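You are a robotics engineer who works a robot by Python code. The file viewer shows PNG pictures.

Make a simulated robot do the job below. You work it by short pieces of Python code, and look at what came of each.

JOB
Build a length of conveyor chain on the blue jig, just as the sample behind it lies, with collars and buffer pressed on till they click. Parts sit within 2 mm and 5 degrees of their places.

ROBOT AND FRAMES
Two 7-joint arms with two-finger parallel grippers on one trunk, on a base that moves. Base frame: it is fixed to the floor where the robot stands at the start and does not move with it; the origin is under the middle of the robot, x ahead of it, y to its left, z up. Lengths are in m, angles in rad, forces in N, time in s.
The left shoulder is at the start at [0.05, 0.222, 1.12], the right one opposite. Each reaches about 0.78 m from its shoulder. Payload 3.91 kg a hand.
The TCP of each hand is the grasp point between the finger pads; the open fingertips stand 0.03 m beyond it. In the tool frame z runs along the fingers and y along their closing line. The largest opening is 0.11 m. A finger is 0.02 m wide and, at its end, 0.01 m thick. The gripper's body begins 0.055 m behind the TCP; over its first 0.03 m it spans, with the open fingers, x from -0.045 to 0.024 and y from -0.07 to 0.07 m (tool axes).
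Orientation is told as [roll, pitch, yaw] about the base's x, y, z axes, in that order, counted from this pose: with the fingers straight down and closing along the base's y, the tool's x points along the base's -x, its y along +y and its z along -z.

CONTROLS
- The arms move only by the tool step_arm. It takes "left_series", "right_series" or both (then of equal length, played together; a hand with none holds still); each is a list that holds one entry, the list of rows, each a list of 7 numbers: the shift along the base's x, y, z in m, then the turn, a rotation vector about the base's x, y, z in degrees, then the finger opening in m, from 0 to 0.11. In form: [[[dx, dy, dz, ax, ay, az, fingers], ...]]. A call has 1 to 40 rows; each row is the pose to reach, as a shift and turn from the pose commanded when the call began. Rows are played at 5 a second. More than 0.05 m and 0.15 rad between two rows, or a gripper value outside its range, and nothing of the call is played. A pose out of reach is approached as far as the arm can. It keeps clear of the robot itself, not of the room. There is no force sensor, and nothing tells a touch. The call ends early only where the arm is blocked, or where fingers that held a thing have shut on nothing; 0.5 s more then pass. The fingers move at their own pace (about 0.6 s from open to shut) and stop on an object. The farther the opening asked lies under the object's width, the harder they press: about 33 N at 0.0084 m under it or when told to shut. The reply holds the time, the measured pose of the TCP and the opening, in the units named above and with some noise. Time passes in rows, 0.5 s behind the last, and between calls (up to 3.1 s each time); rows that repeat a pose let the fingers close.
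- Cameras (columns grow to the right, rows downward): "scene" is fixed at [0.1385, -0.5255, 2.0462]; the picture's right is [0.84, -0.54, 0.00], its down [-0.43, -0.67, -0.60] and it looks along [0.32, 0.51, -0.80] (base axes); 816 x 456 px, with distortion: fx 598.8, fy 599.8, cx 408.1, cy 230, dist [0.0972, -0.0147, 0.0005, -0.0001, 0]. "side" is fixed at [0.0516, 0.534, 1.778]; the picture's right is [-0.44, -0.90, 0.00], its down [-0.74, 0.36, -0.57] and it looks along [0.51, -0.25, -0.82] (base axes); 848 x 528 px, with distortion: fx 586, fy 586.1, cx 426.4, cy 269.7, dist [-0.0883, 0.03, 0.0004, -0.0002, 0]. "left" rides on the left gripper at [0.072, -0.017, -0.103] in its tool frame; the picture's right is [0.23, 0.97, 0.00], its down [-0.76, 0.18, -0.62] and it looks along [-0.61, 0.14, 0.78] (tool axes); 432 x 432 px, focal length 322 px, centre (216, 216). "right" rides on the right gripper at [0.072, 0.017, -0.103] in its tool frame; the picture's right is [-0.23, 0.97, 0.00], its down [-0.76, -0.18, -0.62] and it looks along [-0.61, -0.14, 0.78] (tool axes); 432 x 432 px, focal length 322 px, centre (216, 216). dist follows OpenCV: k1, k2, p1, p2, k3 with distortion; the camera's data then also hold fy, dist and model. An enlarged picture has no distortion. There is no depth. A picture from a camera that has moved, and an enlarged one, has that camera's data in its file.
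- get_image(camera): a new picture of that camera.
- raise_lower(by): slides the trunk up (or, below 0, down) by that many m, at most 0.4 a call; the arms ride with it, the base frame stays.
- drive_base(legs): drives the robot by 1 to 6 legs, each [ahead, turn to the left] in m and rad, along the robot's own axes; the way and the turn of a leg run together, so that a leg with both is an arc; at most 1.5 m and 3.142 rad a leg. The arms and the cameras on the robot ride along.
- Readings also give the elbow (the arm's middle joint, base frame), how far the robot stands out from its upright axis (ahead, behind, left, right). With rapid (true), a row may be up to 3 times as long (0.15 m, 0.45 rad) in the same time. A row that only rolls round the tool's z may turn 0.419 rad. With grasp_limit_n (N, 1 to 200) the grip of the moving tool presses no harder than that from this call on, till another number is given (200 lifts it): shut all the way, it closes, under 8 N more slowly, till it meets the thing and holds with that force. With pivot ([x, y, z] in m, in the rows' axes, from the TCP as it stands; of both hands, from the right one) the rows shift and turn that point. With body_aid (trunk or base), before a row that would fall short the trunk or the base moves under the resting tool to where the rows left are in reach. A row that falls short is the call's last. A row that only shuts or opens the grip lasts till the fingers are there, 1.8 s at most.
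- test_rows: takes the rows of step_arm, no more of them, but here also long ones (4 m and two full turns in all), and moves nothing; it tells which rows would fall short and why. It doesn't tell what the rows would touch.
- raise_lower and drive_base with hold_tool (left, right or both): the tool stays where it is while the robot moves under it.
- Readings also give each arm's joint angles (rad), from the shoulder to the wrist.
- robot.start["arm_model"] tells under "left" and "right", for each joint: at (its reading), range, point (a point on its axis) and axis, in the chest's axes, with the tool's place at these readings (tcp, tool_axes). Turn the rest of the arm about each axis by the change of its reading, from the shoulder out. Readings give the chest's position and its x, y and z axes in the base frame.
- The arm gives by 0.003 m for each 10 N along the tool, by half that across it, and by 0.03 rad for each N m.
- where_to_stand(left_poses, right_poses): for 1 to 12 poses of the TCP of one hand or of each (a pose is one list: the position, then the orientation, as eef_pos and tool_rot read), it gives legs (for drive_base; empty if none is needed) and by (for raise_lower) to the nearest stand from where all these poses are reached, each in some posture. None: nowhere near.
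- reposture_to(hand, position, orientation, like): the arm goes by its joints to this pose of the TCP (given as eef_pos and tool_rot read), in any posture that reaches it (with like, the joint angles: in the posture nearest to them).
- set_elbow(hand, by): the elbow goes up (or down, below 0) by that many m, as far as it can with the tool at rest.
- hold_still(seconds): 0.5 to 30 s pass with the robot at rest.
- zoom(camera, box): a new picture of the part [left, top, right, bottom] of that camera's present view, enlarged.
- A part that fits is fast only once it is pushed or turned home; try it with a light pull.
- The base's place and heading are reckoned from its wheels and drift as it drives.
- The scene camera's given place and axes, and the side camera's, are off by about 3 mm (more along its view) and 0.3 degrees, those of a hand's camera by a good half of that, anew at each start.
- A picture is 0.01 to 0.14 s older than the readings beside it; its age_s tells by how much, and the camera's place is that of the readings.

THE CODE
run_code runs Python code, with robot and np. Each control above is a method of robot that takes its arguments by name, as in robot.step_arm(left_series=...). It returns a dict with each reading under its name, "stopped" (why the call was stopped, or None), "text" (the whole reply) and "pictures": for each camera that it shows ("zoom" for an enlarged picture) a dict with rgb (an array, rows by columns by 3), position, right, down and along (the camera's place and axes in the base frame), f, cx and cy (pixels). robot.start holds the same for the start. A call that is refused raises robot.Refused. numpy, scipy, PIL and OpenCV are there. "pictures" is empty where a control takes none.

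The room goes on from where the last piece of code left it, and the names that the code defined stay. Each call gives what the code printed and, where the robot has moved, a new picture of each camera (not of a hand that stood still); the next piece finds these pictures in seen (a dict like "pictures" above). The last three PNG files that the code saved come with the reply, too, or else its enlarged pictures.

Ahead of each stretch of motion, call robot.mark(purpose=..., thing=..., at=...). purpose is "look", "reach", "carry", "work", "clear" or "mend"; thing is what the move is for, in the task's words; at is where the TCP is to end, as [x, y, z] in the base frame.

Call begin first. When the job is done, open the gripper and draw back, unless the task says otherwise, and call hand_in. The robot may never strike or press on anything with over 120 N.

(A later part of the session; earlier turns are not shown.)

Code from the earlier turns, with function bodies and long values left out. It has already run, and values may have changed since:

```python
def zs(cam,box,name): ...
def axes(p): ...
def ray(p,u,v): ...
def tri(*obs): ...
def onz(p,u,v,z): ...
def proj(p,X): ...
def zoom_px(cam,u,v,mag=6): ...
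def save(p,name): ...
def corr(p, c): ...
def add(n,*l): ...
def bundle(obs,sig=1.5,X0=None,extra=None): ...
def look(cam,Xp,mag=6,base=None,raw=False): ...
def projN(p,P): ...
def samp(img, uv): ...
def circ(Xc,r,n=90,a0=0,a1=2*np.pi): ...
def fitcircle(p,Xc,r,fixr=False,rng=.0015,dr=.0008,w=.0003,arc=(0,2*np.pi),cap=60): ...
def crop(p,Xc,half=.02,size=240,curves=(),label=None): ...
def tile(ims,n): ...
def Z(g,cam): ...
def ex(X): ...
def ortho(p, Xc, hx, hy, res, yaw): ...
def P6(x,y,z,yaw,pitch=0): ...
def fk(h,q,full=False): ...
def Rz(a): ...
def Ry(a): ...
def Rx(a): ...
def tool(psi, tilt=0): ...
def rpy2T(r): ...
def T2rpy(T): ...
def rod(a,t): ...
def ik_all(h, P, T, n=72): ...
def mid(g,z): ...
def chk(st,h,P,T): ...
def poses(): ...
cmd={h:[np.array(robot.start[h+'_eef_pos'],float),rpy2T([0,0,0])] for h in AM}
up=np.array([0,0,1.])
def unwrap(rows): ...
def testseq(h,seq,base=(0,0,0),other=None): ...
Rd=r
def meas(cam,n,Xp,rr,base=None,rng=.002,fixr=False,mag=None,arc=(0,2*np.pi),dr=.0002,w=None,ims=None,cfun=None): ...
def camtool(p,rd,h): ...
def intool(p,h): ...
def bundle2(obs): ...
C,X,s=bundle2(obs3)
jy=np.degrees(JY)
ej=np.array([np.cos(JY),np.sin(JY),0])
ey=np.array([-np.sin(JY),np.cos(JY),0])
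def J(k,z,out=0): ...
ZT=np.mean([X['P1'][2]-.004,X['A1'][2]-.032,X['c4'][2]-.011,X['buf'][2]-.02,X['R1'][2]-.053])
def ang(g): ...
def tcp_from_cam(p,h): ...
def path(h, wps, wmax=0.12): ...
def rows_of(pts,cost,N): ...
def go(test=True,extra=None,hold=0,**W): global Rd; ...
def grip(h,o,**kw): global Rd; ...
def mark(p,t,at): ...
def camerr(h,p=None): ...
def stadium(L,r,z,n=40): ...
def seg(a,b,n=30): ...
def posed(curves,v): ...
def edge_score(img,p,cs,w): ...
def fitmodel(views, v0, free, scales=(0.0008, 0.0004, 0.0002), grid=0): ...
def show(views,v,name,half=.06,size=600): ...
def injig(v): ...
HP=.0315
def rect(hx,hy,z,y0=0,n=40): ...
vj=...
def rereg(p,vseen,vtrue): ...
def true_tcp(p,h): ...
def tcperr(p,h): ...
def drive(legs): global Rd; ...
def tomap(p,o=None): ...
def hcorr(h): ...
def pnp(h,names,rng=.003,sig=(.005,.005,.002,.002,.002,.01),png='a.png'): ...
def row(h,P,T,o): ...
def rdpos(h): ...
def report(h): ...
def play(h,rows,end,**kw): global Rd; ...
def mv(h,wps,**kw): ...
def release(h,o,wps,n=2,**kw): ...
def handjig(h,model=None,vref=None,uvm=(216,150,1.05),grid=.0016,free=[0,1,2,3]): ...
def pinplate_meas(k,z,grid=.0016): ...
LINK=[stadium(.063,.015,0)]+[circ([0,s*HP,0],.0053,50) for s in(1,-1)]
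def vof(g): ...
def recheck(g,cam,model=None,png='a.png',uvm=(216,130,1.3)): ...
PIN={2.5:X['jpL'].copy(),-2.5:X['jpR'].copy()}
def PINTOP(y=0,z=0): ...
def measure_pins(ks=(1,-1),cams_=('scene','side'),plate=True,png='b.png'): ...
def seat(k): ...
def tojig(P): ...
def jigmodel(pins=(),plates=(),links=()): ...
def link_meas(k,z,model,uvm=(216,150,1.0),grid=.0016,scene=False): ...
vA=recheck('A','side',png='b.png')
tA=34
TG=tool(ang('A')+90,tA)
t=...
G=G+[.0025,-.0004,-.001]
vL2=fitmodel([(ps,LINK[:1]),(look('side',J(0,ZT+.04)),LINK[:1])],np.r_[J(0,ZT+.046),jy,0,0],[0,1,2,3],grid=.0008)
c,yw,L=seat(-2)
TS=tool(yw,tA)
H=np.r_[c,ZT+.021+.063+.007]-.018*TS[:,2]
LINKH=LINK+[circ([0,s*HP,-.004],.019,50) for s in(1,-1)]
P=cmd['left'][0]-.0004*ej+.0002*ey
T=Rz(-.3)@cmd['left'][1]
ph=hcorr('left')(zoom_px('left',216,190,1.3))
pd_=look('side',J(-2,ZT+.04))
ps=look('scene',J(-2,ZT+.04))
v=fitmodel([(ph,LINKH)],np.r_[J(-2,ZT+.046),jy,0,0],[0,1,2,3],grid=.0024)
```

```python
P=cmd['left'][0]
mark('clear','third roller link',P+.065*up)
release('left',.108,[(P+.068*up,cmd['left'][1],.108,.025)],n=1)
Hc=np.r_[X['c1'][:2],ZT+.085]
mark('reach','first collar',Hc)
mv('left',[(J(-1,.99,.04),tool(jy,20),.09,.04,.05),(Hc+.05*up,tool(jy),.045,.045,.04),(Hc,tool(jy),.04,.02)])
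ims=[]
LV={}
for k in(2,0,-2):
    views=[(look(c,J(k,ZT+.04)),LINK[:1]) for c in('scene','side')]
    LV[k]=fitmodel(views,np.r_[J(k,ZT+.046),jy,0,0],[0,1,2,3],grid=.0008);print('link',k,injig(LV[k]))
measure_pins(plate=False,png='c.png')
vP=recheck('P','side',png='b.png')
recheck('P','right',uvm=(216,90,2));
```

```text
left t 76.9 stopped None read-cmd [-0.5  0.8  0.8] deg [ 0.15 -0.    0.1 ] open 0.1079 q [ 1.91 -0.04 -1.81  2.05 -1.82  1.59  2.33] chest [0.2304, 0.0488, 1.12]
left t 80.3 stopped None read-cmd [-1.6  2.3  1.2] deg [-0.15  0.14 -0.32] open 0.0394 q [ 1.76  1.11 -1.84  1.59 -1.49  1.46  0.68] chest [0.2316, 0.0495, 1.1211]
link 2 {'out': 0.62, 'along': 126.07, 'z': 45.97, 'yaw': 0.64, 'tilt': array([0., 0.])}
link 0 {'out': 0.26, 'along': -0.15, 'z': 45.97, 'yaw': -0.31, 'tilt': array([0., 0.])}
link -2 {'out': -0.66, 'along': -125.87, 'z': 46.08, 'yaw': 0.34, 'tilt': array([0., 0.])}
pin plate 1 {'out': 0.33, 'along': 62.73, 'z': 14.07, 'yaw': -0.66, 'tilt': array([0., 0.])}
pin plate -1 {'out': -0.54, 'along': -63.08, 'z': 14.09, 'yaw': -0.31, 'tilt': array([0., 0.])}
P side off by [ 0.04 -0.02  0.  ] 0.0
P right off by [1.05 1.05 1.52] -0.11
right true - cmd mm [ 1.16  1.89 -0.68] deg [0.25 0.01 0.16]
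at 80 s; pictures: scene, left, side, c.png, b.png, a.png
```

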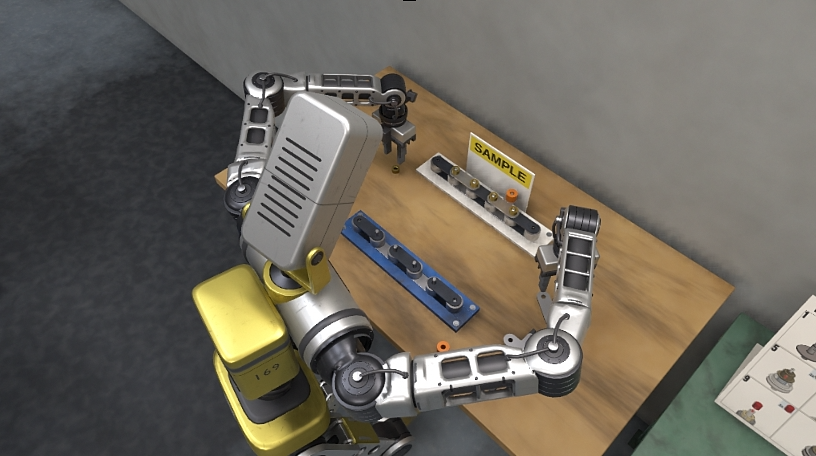

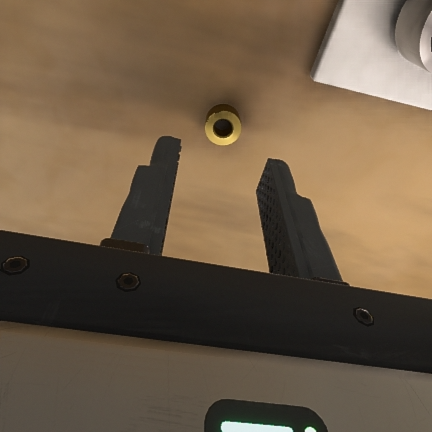

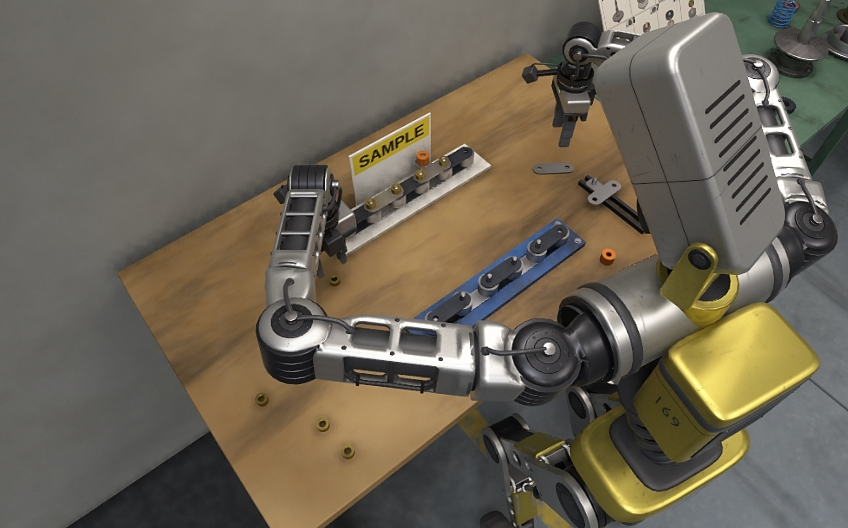

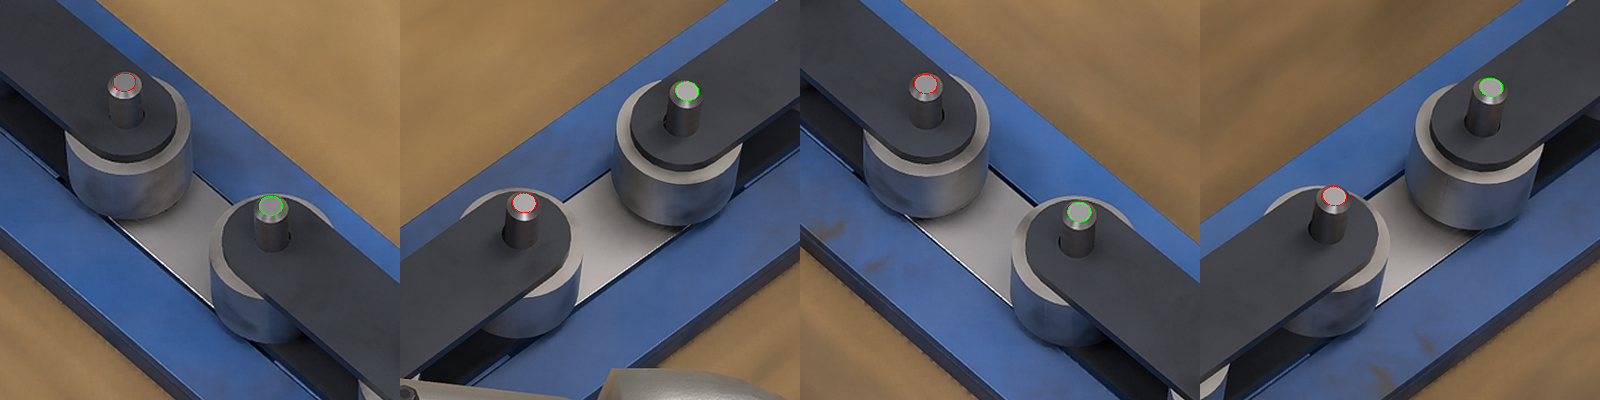

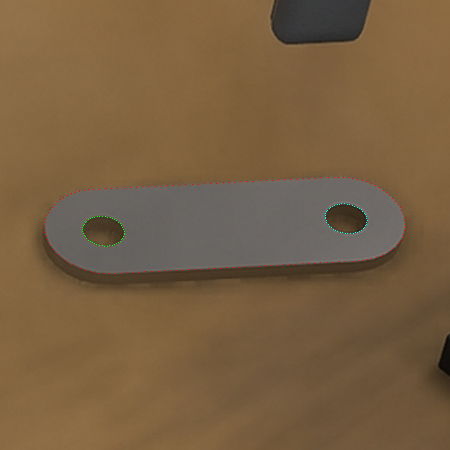

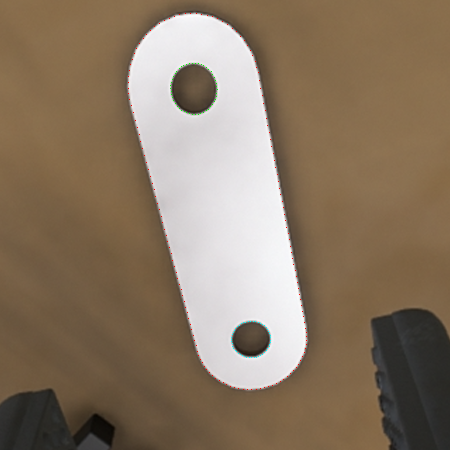

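```python
cmd['right']=[cmd['right'][0]+[.001,.0018,-.0003],Rx(.15)@cmd['right'][1]]
G=mid('P',ZT+.031);TG=tool(ang('P'))
mark('reach','plain top plate',G)
mv('right',[(G+.02*up,TG,.04,.028,.015),(G,TG,.04,.008)])
recheck('P','right',uvm=(216,150,1.8));
def FING(o): return [c for s in(1,-1) for c in(seg((-.01,s*o/2,.03),(.01,s*o/2,.03),20),seg((.01,s*o/2,.0),(.01,s*o/2,.03),30),seg((-.01,s*o/2,.0),(-.01,s*o/2,.03),30))]
def showfing(h,pics,name,half=.04,size=600):
    P,T=cmd[h];cs=[c@T.T+P for c in FING(Rd[h+'_opening'])]
    save(np.hstack([crop(p,P+.025*T[:,2],half,size,cs) for p in pics]),name)
showfing('right',[look('side',G-.02*up),look('scene',G-.02*up)],'b.png')
```

```text
right t 81.9 stopped None read-cmd [-1.6  0.5  1.2] deg [-0.04 -0.11  0.08] open 0.0402 q [ 1.57  0.54 -1.78  1.3  -1.52  1.37 -0.43] chest [0.2308, 0.0493, 1.1199]
P right off by [-1.26 -0.44  1.83] -0.07
right true - cmd mm [ 0.82 -0.68  1.1 ] deg [ 0.02 -0.04  0.17]
at 82 s; pictures: scene, right, side, a.png, b.png
```

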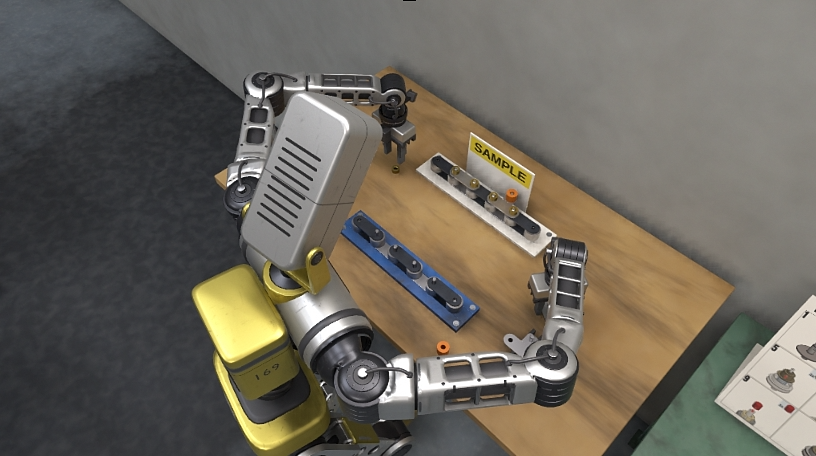

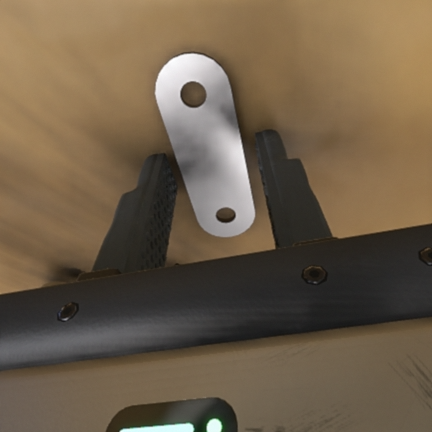

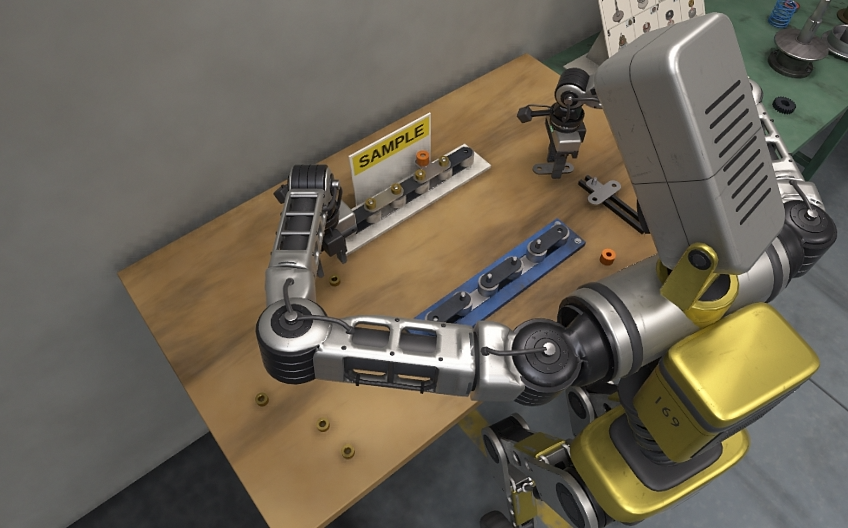

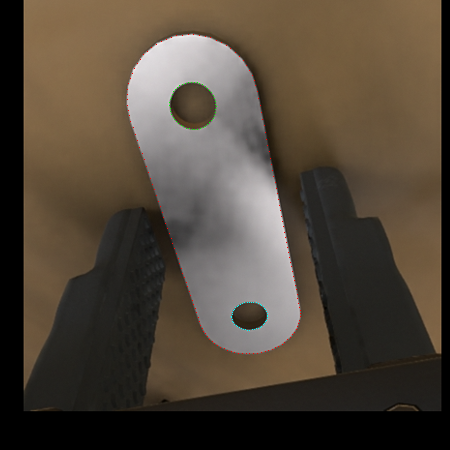

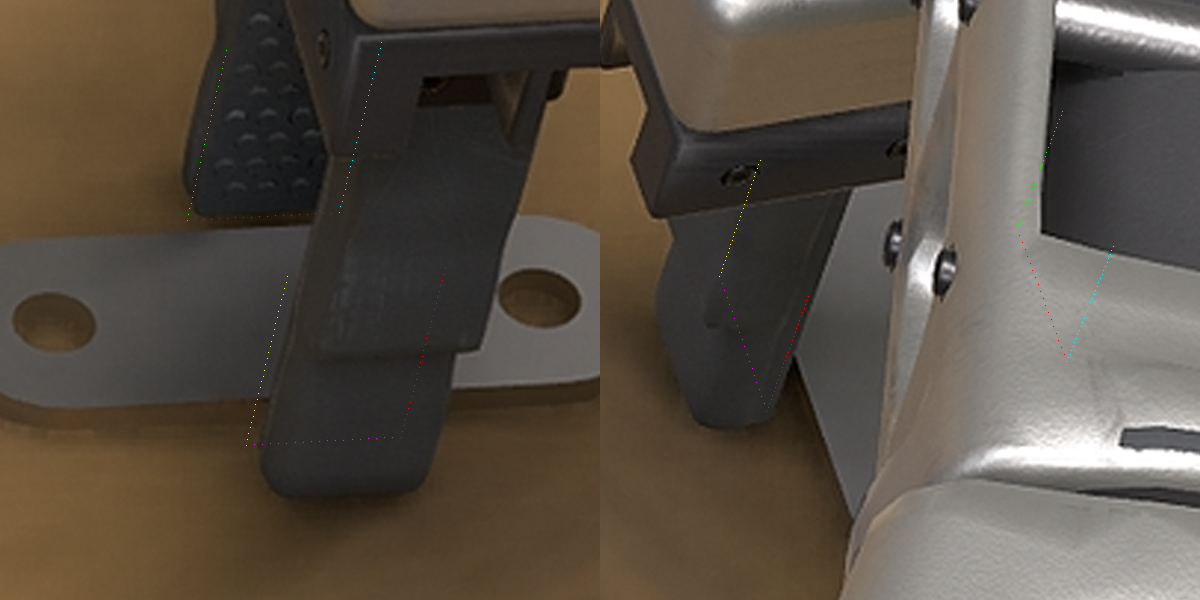

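```python
G=G+[-.0008,.0005,-.0017]
play('right',[row('right',G,TG,.04)],(G,TG,.04))
grip('right',.02)
recheck('P','right',uvm=(216,150,1.8),png='c.png')
assert abs(Rd['right_opening']-.029)<.003
c,yw,L=seat(1);TS=tool(yw+90);H=np.r_[c,G[2]+.063+.006]
mark('carry','plain top plate',np.r_[c,G[2]+.046])
mv('right',[(G+.095*up,TG,.02,.022,.045),(H+.024*up,TS,.02,.045,.022),(H,TS,.02,.01)])
def chainmodel(pins=(),extra=()):
    m=[seg((s*.04,-.2,0),(s*.04,.2,0),100) for s in(1,-1)]+[circ(tojig(X[n]),.0067,40) for n in('bFL','bFR','bNL','bNR')]
    m+=[circ(tojig(PIN[k]),.0034,60) for k in pins]
    for v in LV.values(): m+=[tojig(c) for c in posed(LINK[:1]+[circ([0,s*HP,-.004],.019,50) for s in(1,-1)],v)]
    return m+[tojig(c) for c in extra]
def plate_meas(k,z,model,pm=None,uvm=(216,150,1.3),grid=.0016,cams_=()):
    ph=handjig('right',model,uvm=uvm,grid=.0024);c,yw,L=seat(k);pm=pm or LINK
    views=[(ph,pm)]+[(look(cc,np.r_[c,ZT+z]),pm) for cc in cams_]
    v=fitmodel(views,np.r_[c,ZT+z,yw,0,0],[0,1,2,3],grid=grid);print(injig(v))
    v=fitmodel(views,v,[0,1,2,3,4,5],scales=(.0004,.0002));print(injig(v))
    hb=posed([np.array([[0,HP,-.004],[0,-HP,-.004]])],v)[0]
    for s,b in zip((1,-1),hb): d=(b-PIN[k+s*.5])*1000;print(' hole-pin out %.2f along %.2f up %.2f'%(d@ej,d@ey,d[2]))
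    show(views,v,'a.png',half=.065,size=550);save(crop(ph,np.r_[c,ZT+z],.1,800,posed(model,vj)),'b.png');return v
v=plate_meas(1,.073,chainmodel([-.5]),cams_=('scene','side'))
```

```text
right t 82.3 stopped None read-cmd [-0.8 -0.   2.9] deg [0.   0.   0.08] open 0.0397 q [ 1.57  0.54 -1.78  1.3  -1.52  1.37 -0.43] chest [0.2308, 0.0493, 1.1199]
right grip 0.02 -> 0.0294 None t 82.9
P right off by [-1.01 -0.36  1.8 ] 0.26
right true - cmd mm [ 1.03 -0.66  2.84] deg [ 0.08 -0.07 -0.16]
right t 86.5 stopped None read-cmd [-1.5  0.3 -1. ] deg [-0.12 -0.26  0.12] open 0.0294 q [ 1.72 -0.23 -1.68  1.53 -1.42  1.44 -0.04] chest [0.2326, 0.0486, 1.1215]
jig in hand cam {'out': 0.71, 'along': 4.52, 'z': 15.21, 'yaw': 0.05, 'tilt': array([0., 0.])}
right true - cmd mm [ 1.17 -4.43  0.75] deg [-0.17 -0.21  0.01]
{'out': 0.14, 'along': 57.96, 'z': 70.1, 'yaw': -0.44, 'tilt': array([0., 0.])}
{'out': 0.1, 'along': 57.94, 'z': 70.26, 'yaw': -0.52, 'tilt': array([-0.57,  0.31])}
 hole-pin out -0.32 along -4.82 up 2.88
 hole-pin out -0.17 along -4.82 up 3.50
at 87 s; pictures: scene, right, side, c.png, a.png, b.png
```

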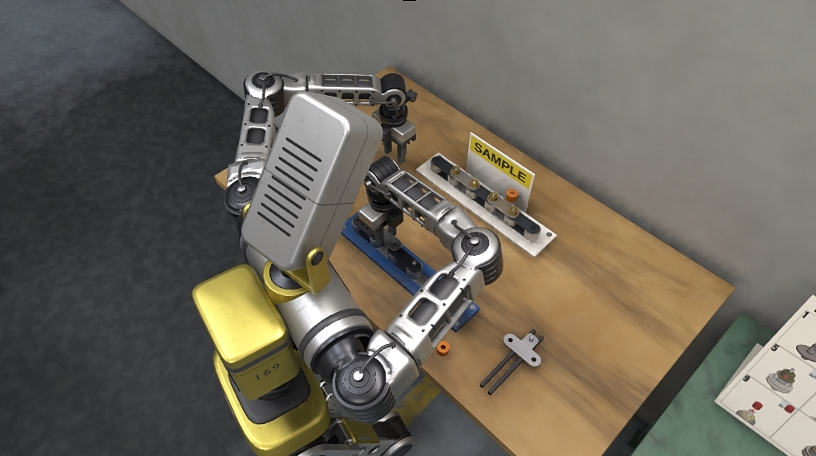

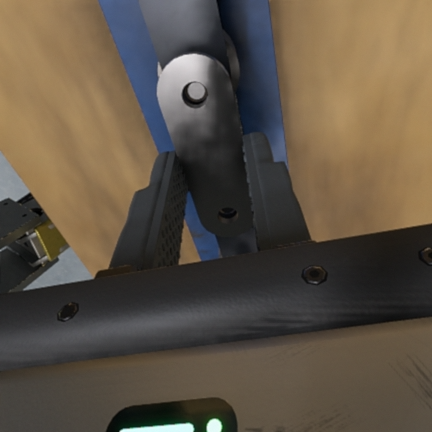

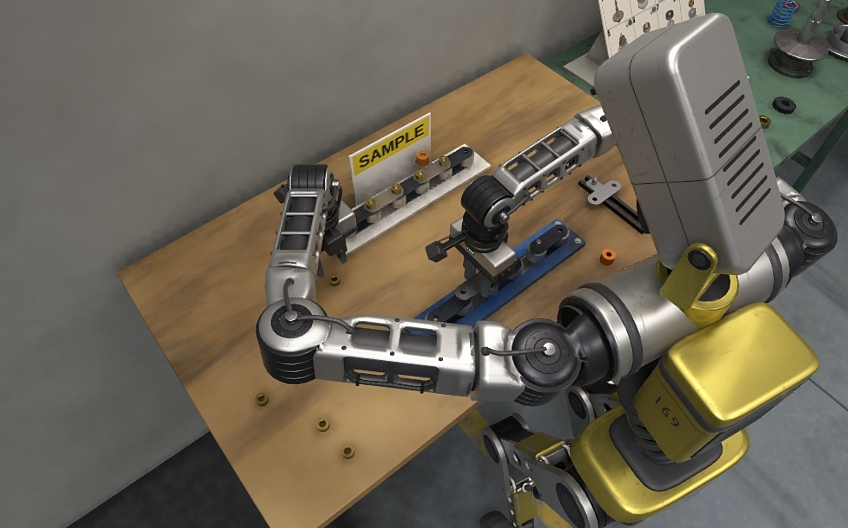

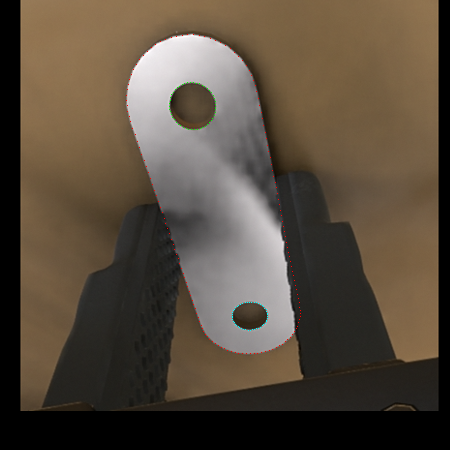

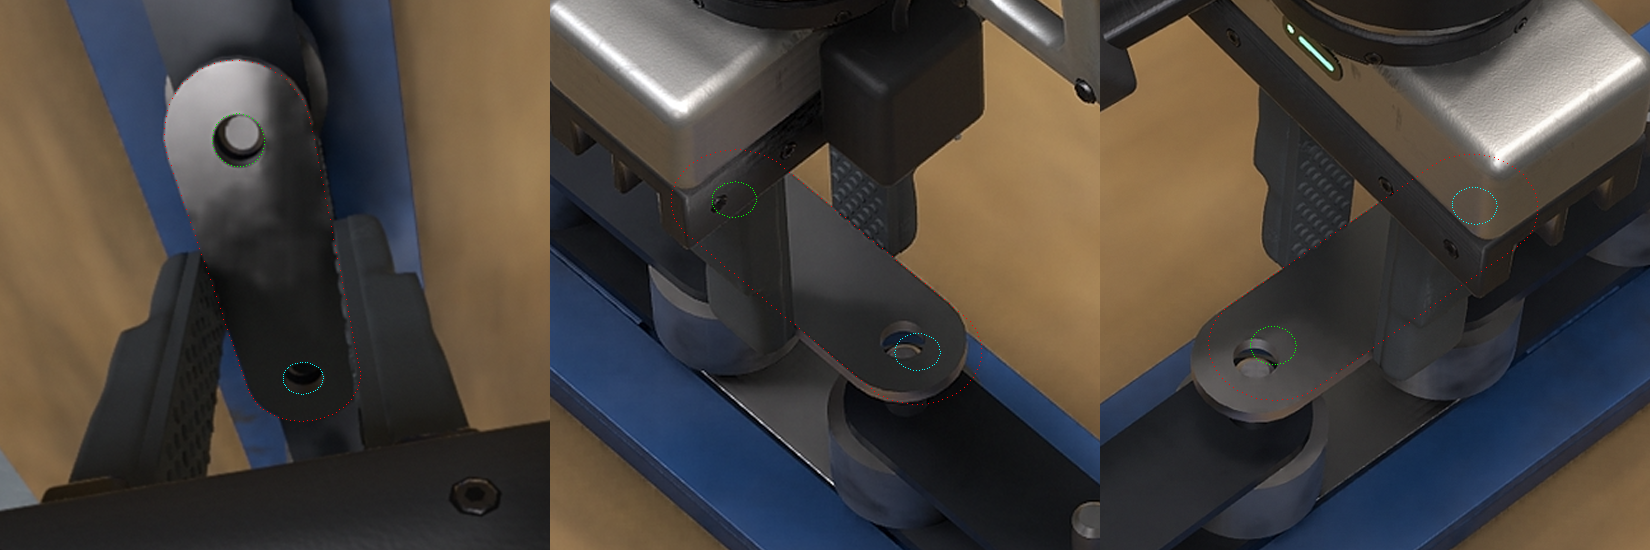

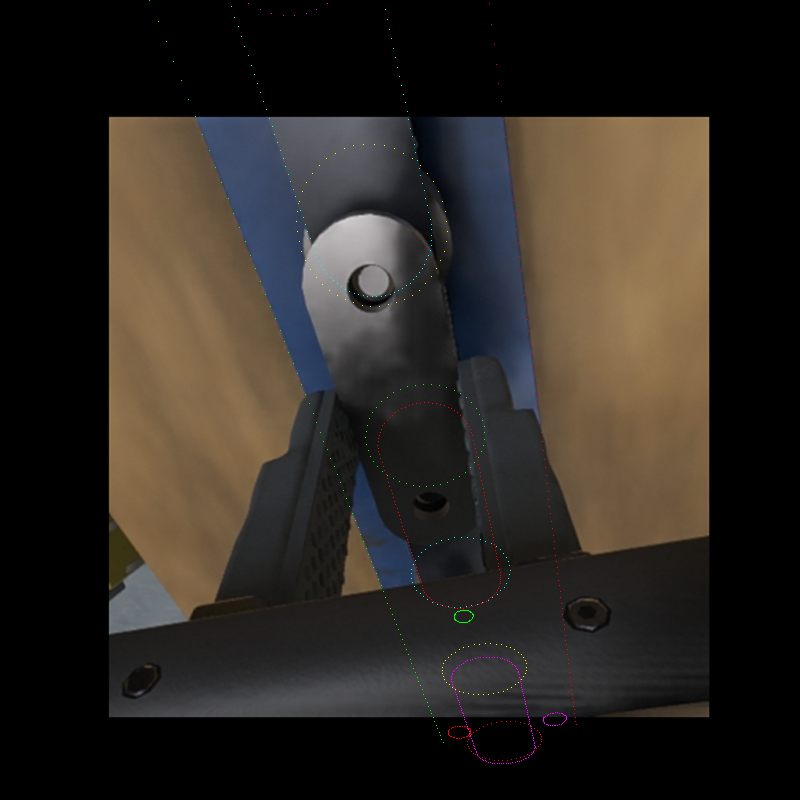

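```python
ST=stadium(.063,.015,0)
ENDL=[ST[25:92],LINK[1]];ENDR=[np.vstack([ST[100:],ST[:14]]),LINK[2]]
def holes(v,k,dz=-.004):
    hb=posed([np.array([[0,HP,dz],[0,-HP,dz]])],v)[0]
    for s,b in zip((1,-1),hb): d=(b-PIN[k+s*.5])*1000;print(' hole-pin out %.2f along %.2f up %.2f'%(d@ej,d@ey,d[2]))
views=[(look('scene',np.r_[c,ZT+.07]),ENDR),(look('side',np.r_[c,ZT+.07]),ENDL)]
v=fitmodel(views,np.r_[c,ZT+.0705,yw,0,0],[0,1,2,3],grid=.0016);print('fixed',injig(v));holes(v,1)
show(views,v,'c.png',size=500)
v=plate_meas(1,.0705,chainmodel([1.5,1.5,1.5]),cams_=('scene','side'))
```

```text
fixed {'out': 0.28, 'along': 63.31, 'z': 69.77, 'yaw': -0.15, 'tilt': array([0., 0.])}
 hole-pin out -0.32 along 0.59 up 2.70
 hole-pin out 0.23 along 0.58 up 2.70
jig in hand cam {'out': 0.91, 'along': -0.48, 'z': 16.79, 'yaw': 0.09, 'tilt': array([0., 0.])}
right true - cmd mm [-0.08  0.42 -0.83] deg [-0.17 -0.21 -0.03]
{'out': 0.31, 'along': 63.26, 'z': 69.74, 'yaw': -0.3, 'tilt': array([0., 0.])}
{'out': 0.26, 'along': 63.23, 'z': 69.8, 'yaw': -0.39, 'tilt': array([-0.29, -0.58])}
 hole-pin out -0.17 along 0.49 up 2.57
 hole-pin out 0.12 along 0.49 up 2.88
at 87 s; pictures: c.png, a.png, b.png
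```

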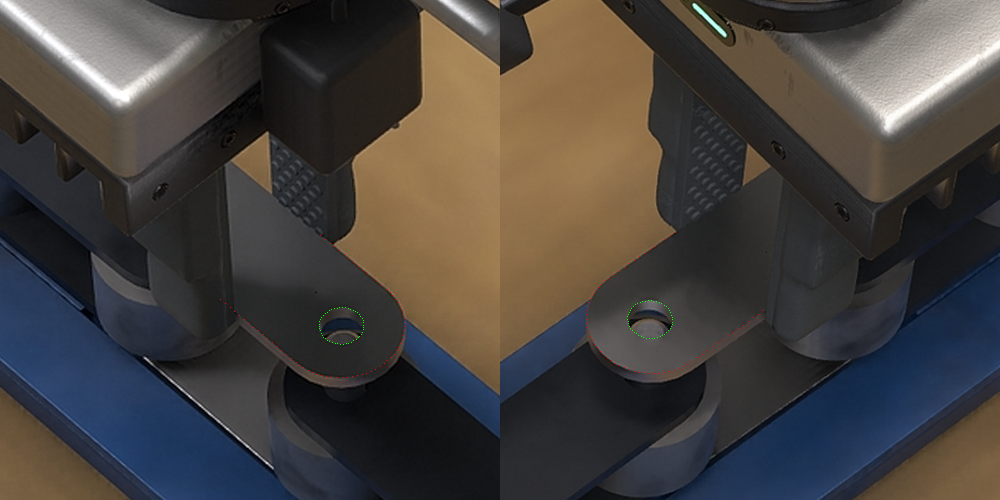

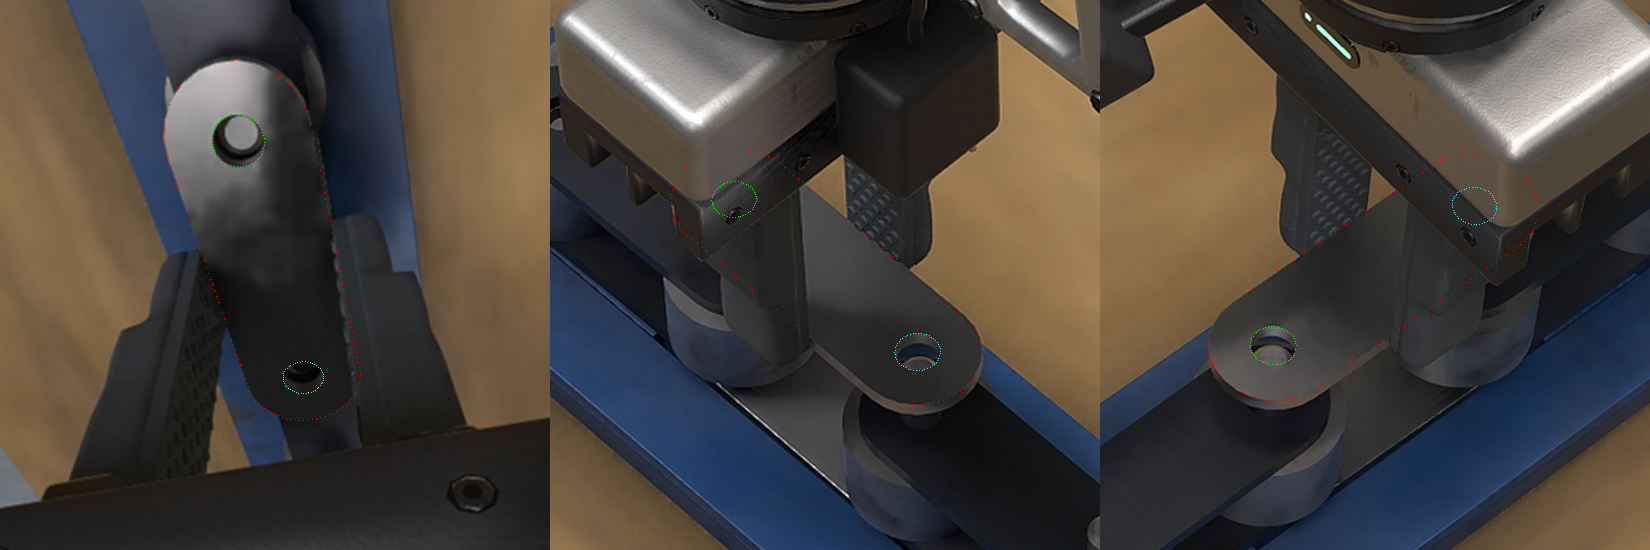

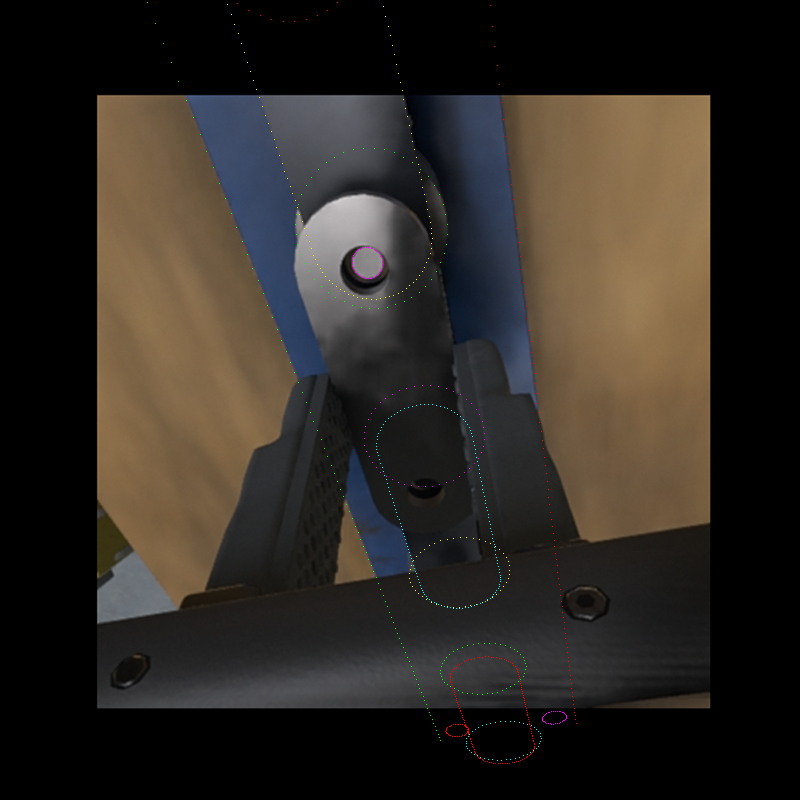

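```python
P=cmd['right'][0]-.0001*ej-.0005*ey;T=Rz(-.3)@cmd['right'][1]
mv('right',[(P-.001*up,T,.02,.003),(P-.009*up,T,.02,.004)])
def plate_fixed(k,z,png='a.png',dzs=(0,)):
    c,yw,L=seat(k);views=[(look('scene',np.r_[c,ZT+z]),ENDR),(look('side',np.r_[c,ZT+z]),ENDL)]
    v=fitmodel(views,np.r_[c,ZT+z,yw,0,0],[0,1,2,3],grid=.0008);print('fixed',injig(v));holes(v,k);show(views,v,png,size=500);return v
v=plate_fixed(1,.061,'b.png')
assert v[2]-ZT<.063 and (rdpos('right')-cmd['right'][0])[2]<.003
mv('right',[(P-.0205*up,T,.02,.005)])
v=plate_fixed(1,.050)
```

```text
right t 87.6 stopped None read-cmd [ 0.1  1.6 -0.8] deg [-0.1  -0.37  0.31] open 0.0294 q [ 1.7  -0.23 -1.69  1.54 -1.44  1.43 -0.04] chest [0.2327, 0.0488, 1.1215]
fixed {'out': -0.09, 'along': 62.54, 'z': 62.0, 'yaw': -0.2, 'tilt': array([0., 0.])}
 hole-pin out -0.67 along -0.19 up -5.07
 hole-pin out -0.17 along -0.19 up -5.07
right t 88.6 stopped None read-cmd [-0.3  1.4 -0. ] deg [ 0.02 -0.35  0.31] open 0.0294 q [ 1.69 -0.23 -1.71  1.54 -1.46  1.41 -0.04] chest [0.2327, 0.0487, 1.1216]
fixed {'out': -0.12, 'along': 62.18, 'z': 49.93, 'yaw': -0.34, 'tilt': array([0., 0.])}
 hole-pin out -0.62 along -0.55 up -17.14
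 hole-pin out -0.27 along -0.55 up -17.14
at 89 s; pictures: scene, right, side, b.png, a.png
```

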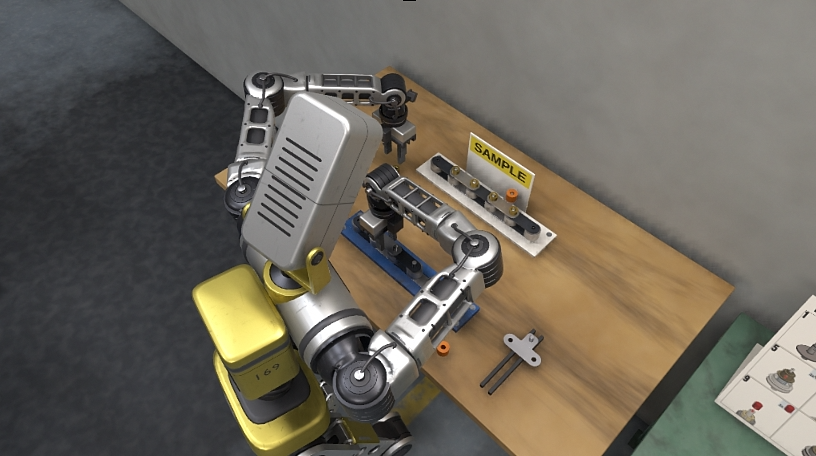

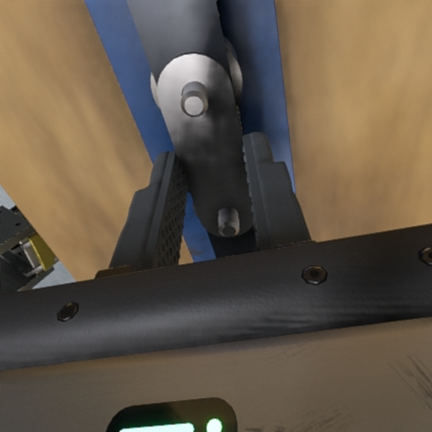

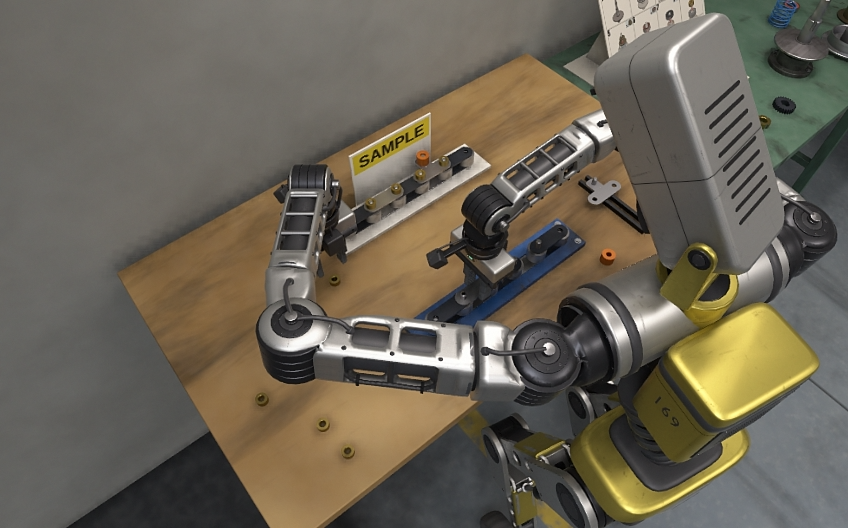

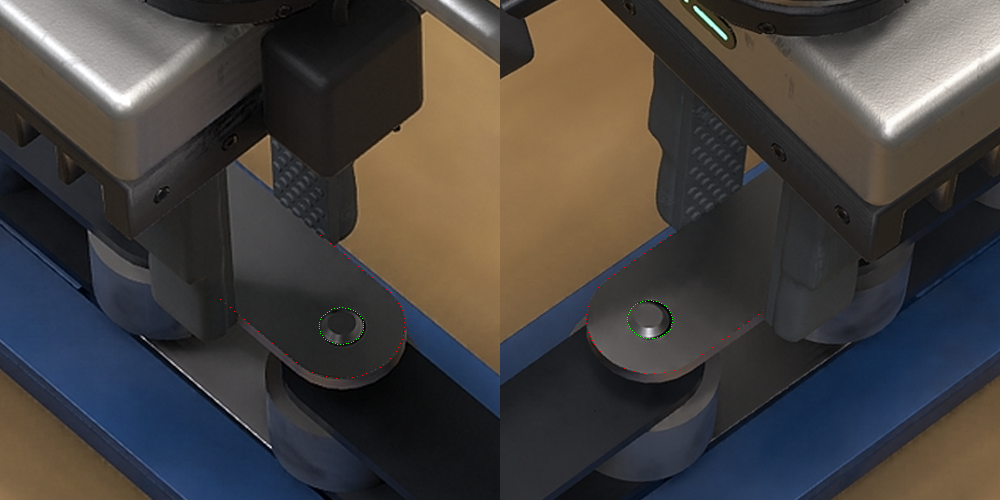

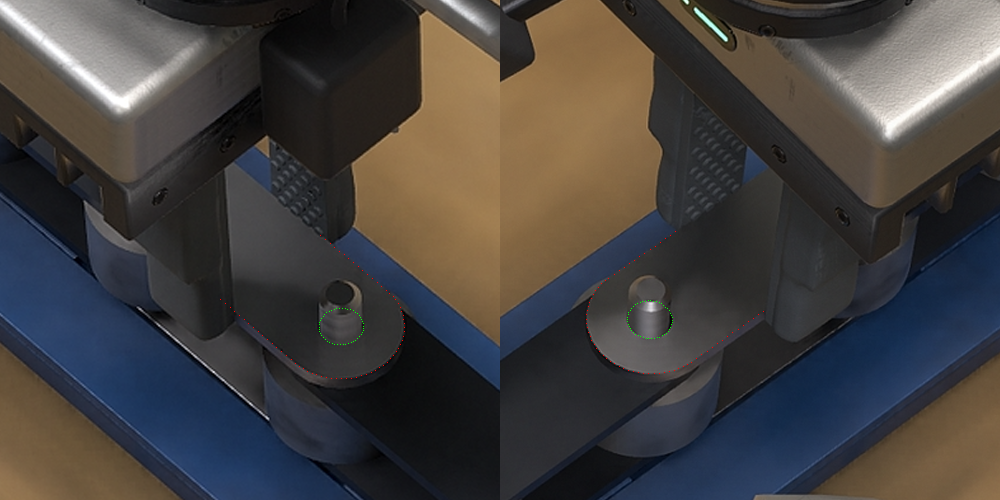

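```python
TAB=LINK+[seg((.016,s*.014,0),(.037,s*.014,0),20) for s in(1,-1)]+[seg((.045,-.006,0),(.045,.006,0),14),circ([.031,0,.017],.0038,40)]
vT=recheck('T','scene',TAB,png='b.png');assert np.linalg.norm((vT-vof('T'))[:3])<.0005
P=cmd['right'][0];TG=tool(ang('T'));G=mid('T',ZT+.012+.032)+.015*Rz(ang('T')-90)[:,0]
mark('clear','plain top plate',P+.04*up)
release('right',.044,[(P+.04*up,cmd['right'][1],.048,.022)],n=1)
mark('reach','top plate with tab',G)
mv('right',[(G+.085*up,TG,.072,.045,.045),(G+.022*up,TG,.072,.016)])
recheck('T','right',TAB,uvm=(216,140,1.8));
```

```text
T scene off by [-0.    0.01  0.  ] -0.02
right t 90.2 stopped None read-cmd [ 0.2  0.1 -1.5] deg [ 0.02 -0.11  0.13] open 0.0469 q [ 1.75 -0.22 -1.64  1.53 -1.4   1.48 -0.04] chest [0.2326, 0.0486, 1.1215]
right t 93.2 stopped None read-cmd [-0.6 -1.8 -0. ] deg [-0.22 -0.05  0.05] open 0.0721 q [ 1.66  0.91 -1.78  1.86 -1.56  1.43 -0.85] chest [0.2328, 0.0496, 1.1195]
T right off by [-0.59  0.57  0.64] -0.16
right true - cmd mm [ 0.04 -1.18 -0.41] deg [-0.2   0.03  0.12]
at 93 s; pictures: scene, right, side, b.png, a.png
```

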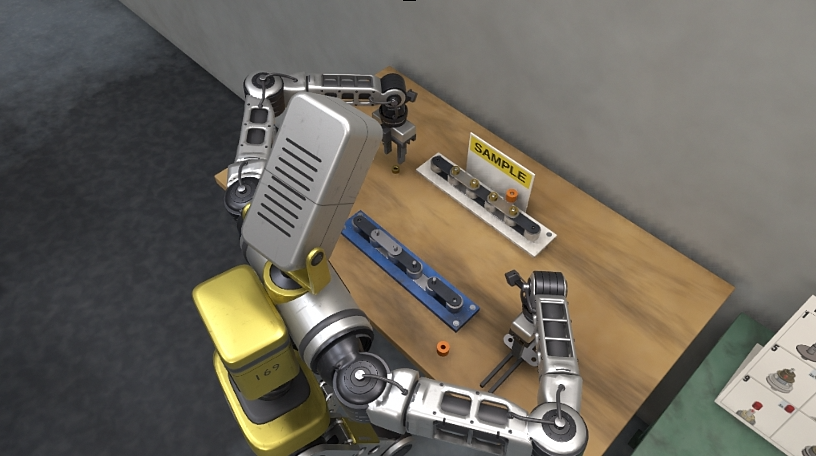

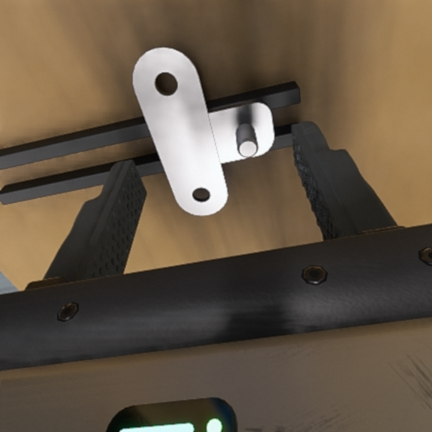

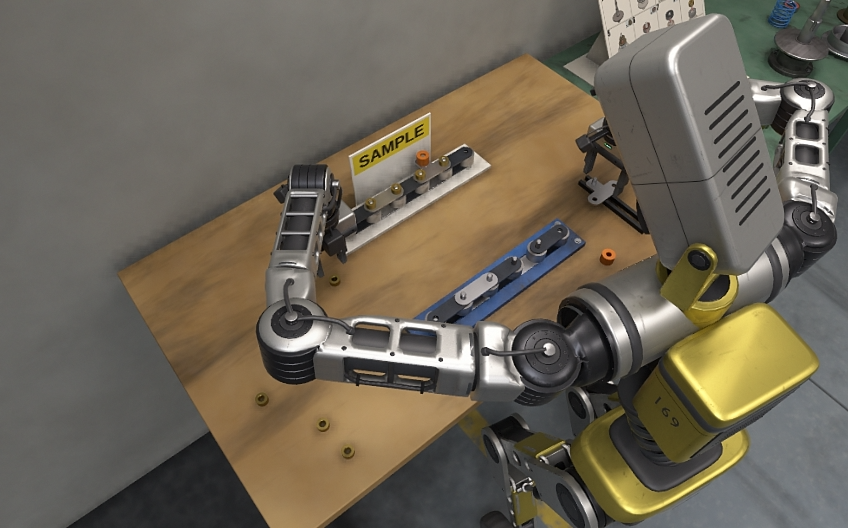

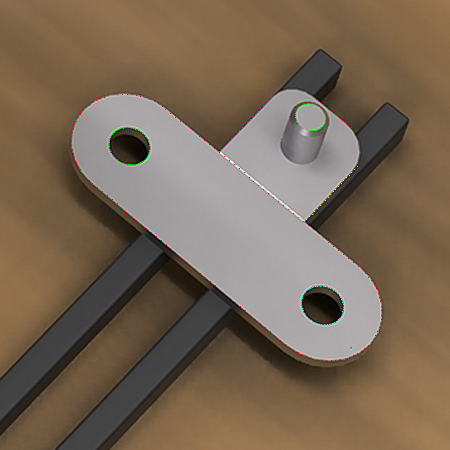

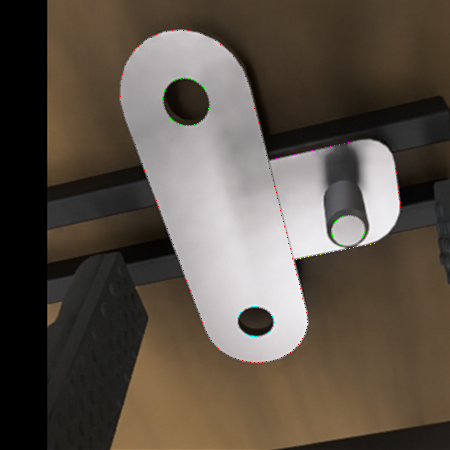

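```python
measure_pins(plate=False,png='c.png')
G=G+[0,.001,-.0003]
mv('right',[(G,TG,.072,.009)])
v=recheck('T','right',TAB,uvm=(216,150,1.8))
showfing('right',[look('side',G-.02*up),look('scene',G-.02*up)],'b.png',half=.055)
```

```text
pin plate 1 {'out': 0.11, 'along': 62.43, 'z': 13.98, 'yaw': -0.56, 'tilt': array([0., 0.])}
pin plate -1 {'out': -0.53, 'along': -63.08, 'z': 14.09, 'yaw': -0.32, 'tilt': array([0., 0.])}
right t 94.3 stopped None read-cmd [-1.1  0.2  0.9] deg [-0.22 -0.05 -0.07] open 0.072 q [ 1.62  0.9  -1.79  1.85 -1.6   1.39 -0.84] chest [0.2326, 0.0496, 1.1196]
T right off by [-0.37  1.14  0.38] 0.03
right true - cmd mm [ 0.43 -0.35  0.59] deg [-0.23 -0.06  0.12]
at 94 s; pictures: scene, right, side, c.png, a.png, b.png
```

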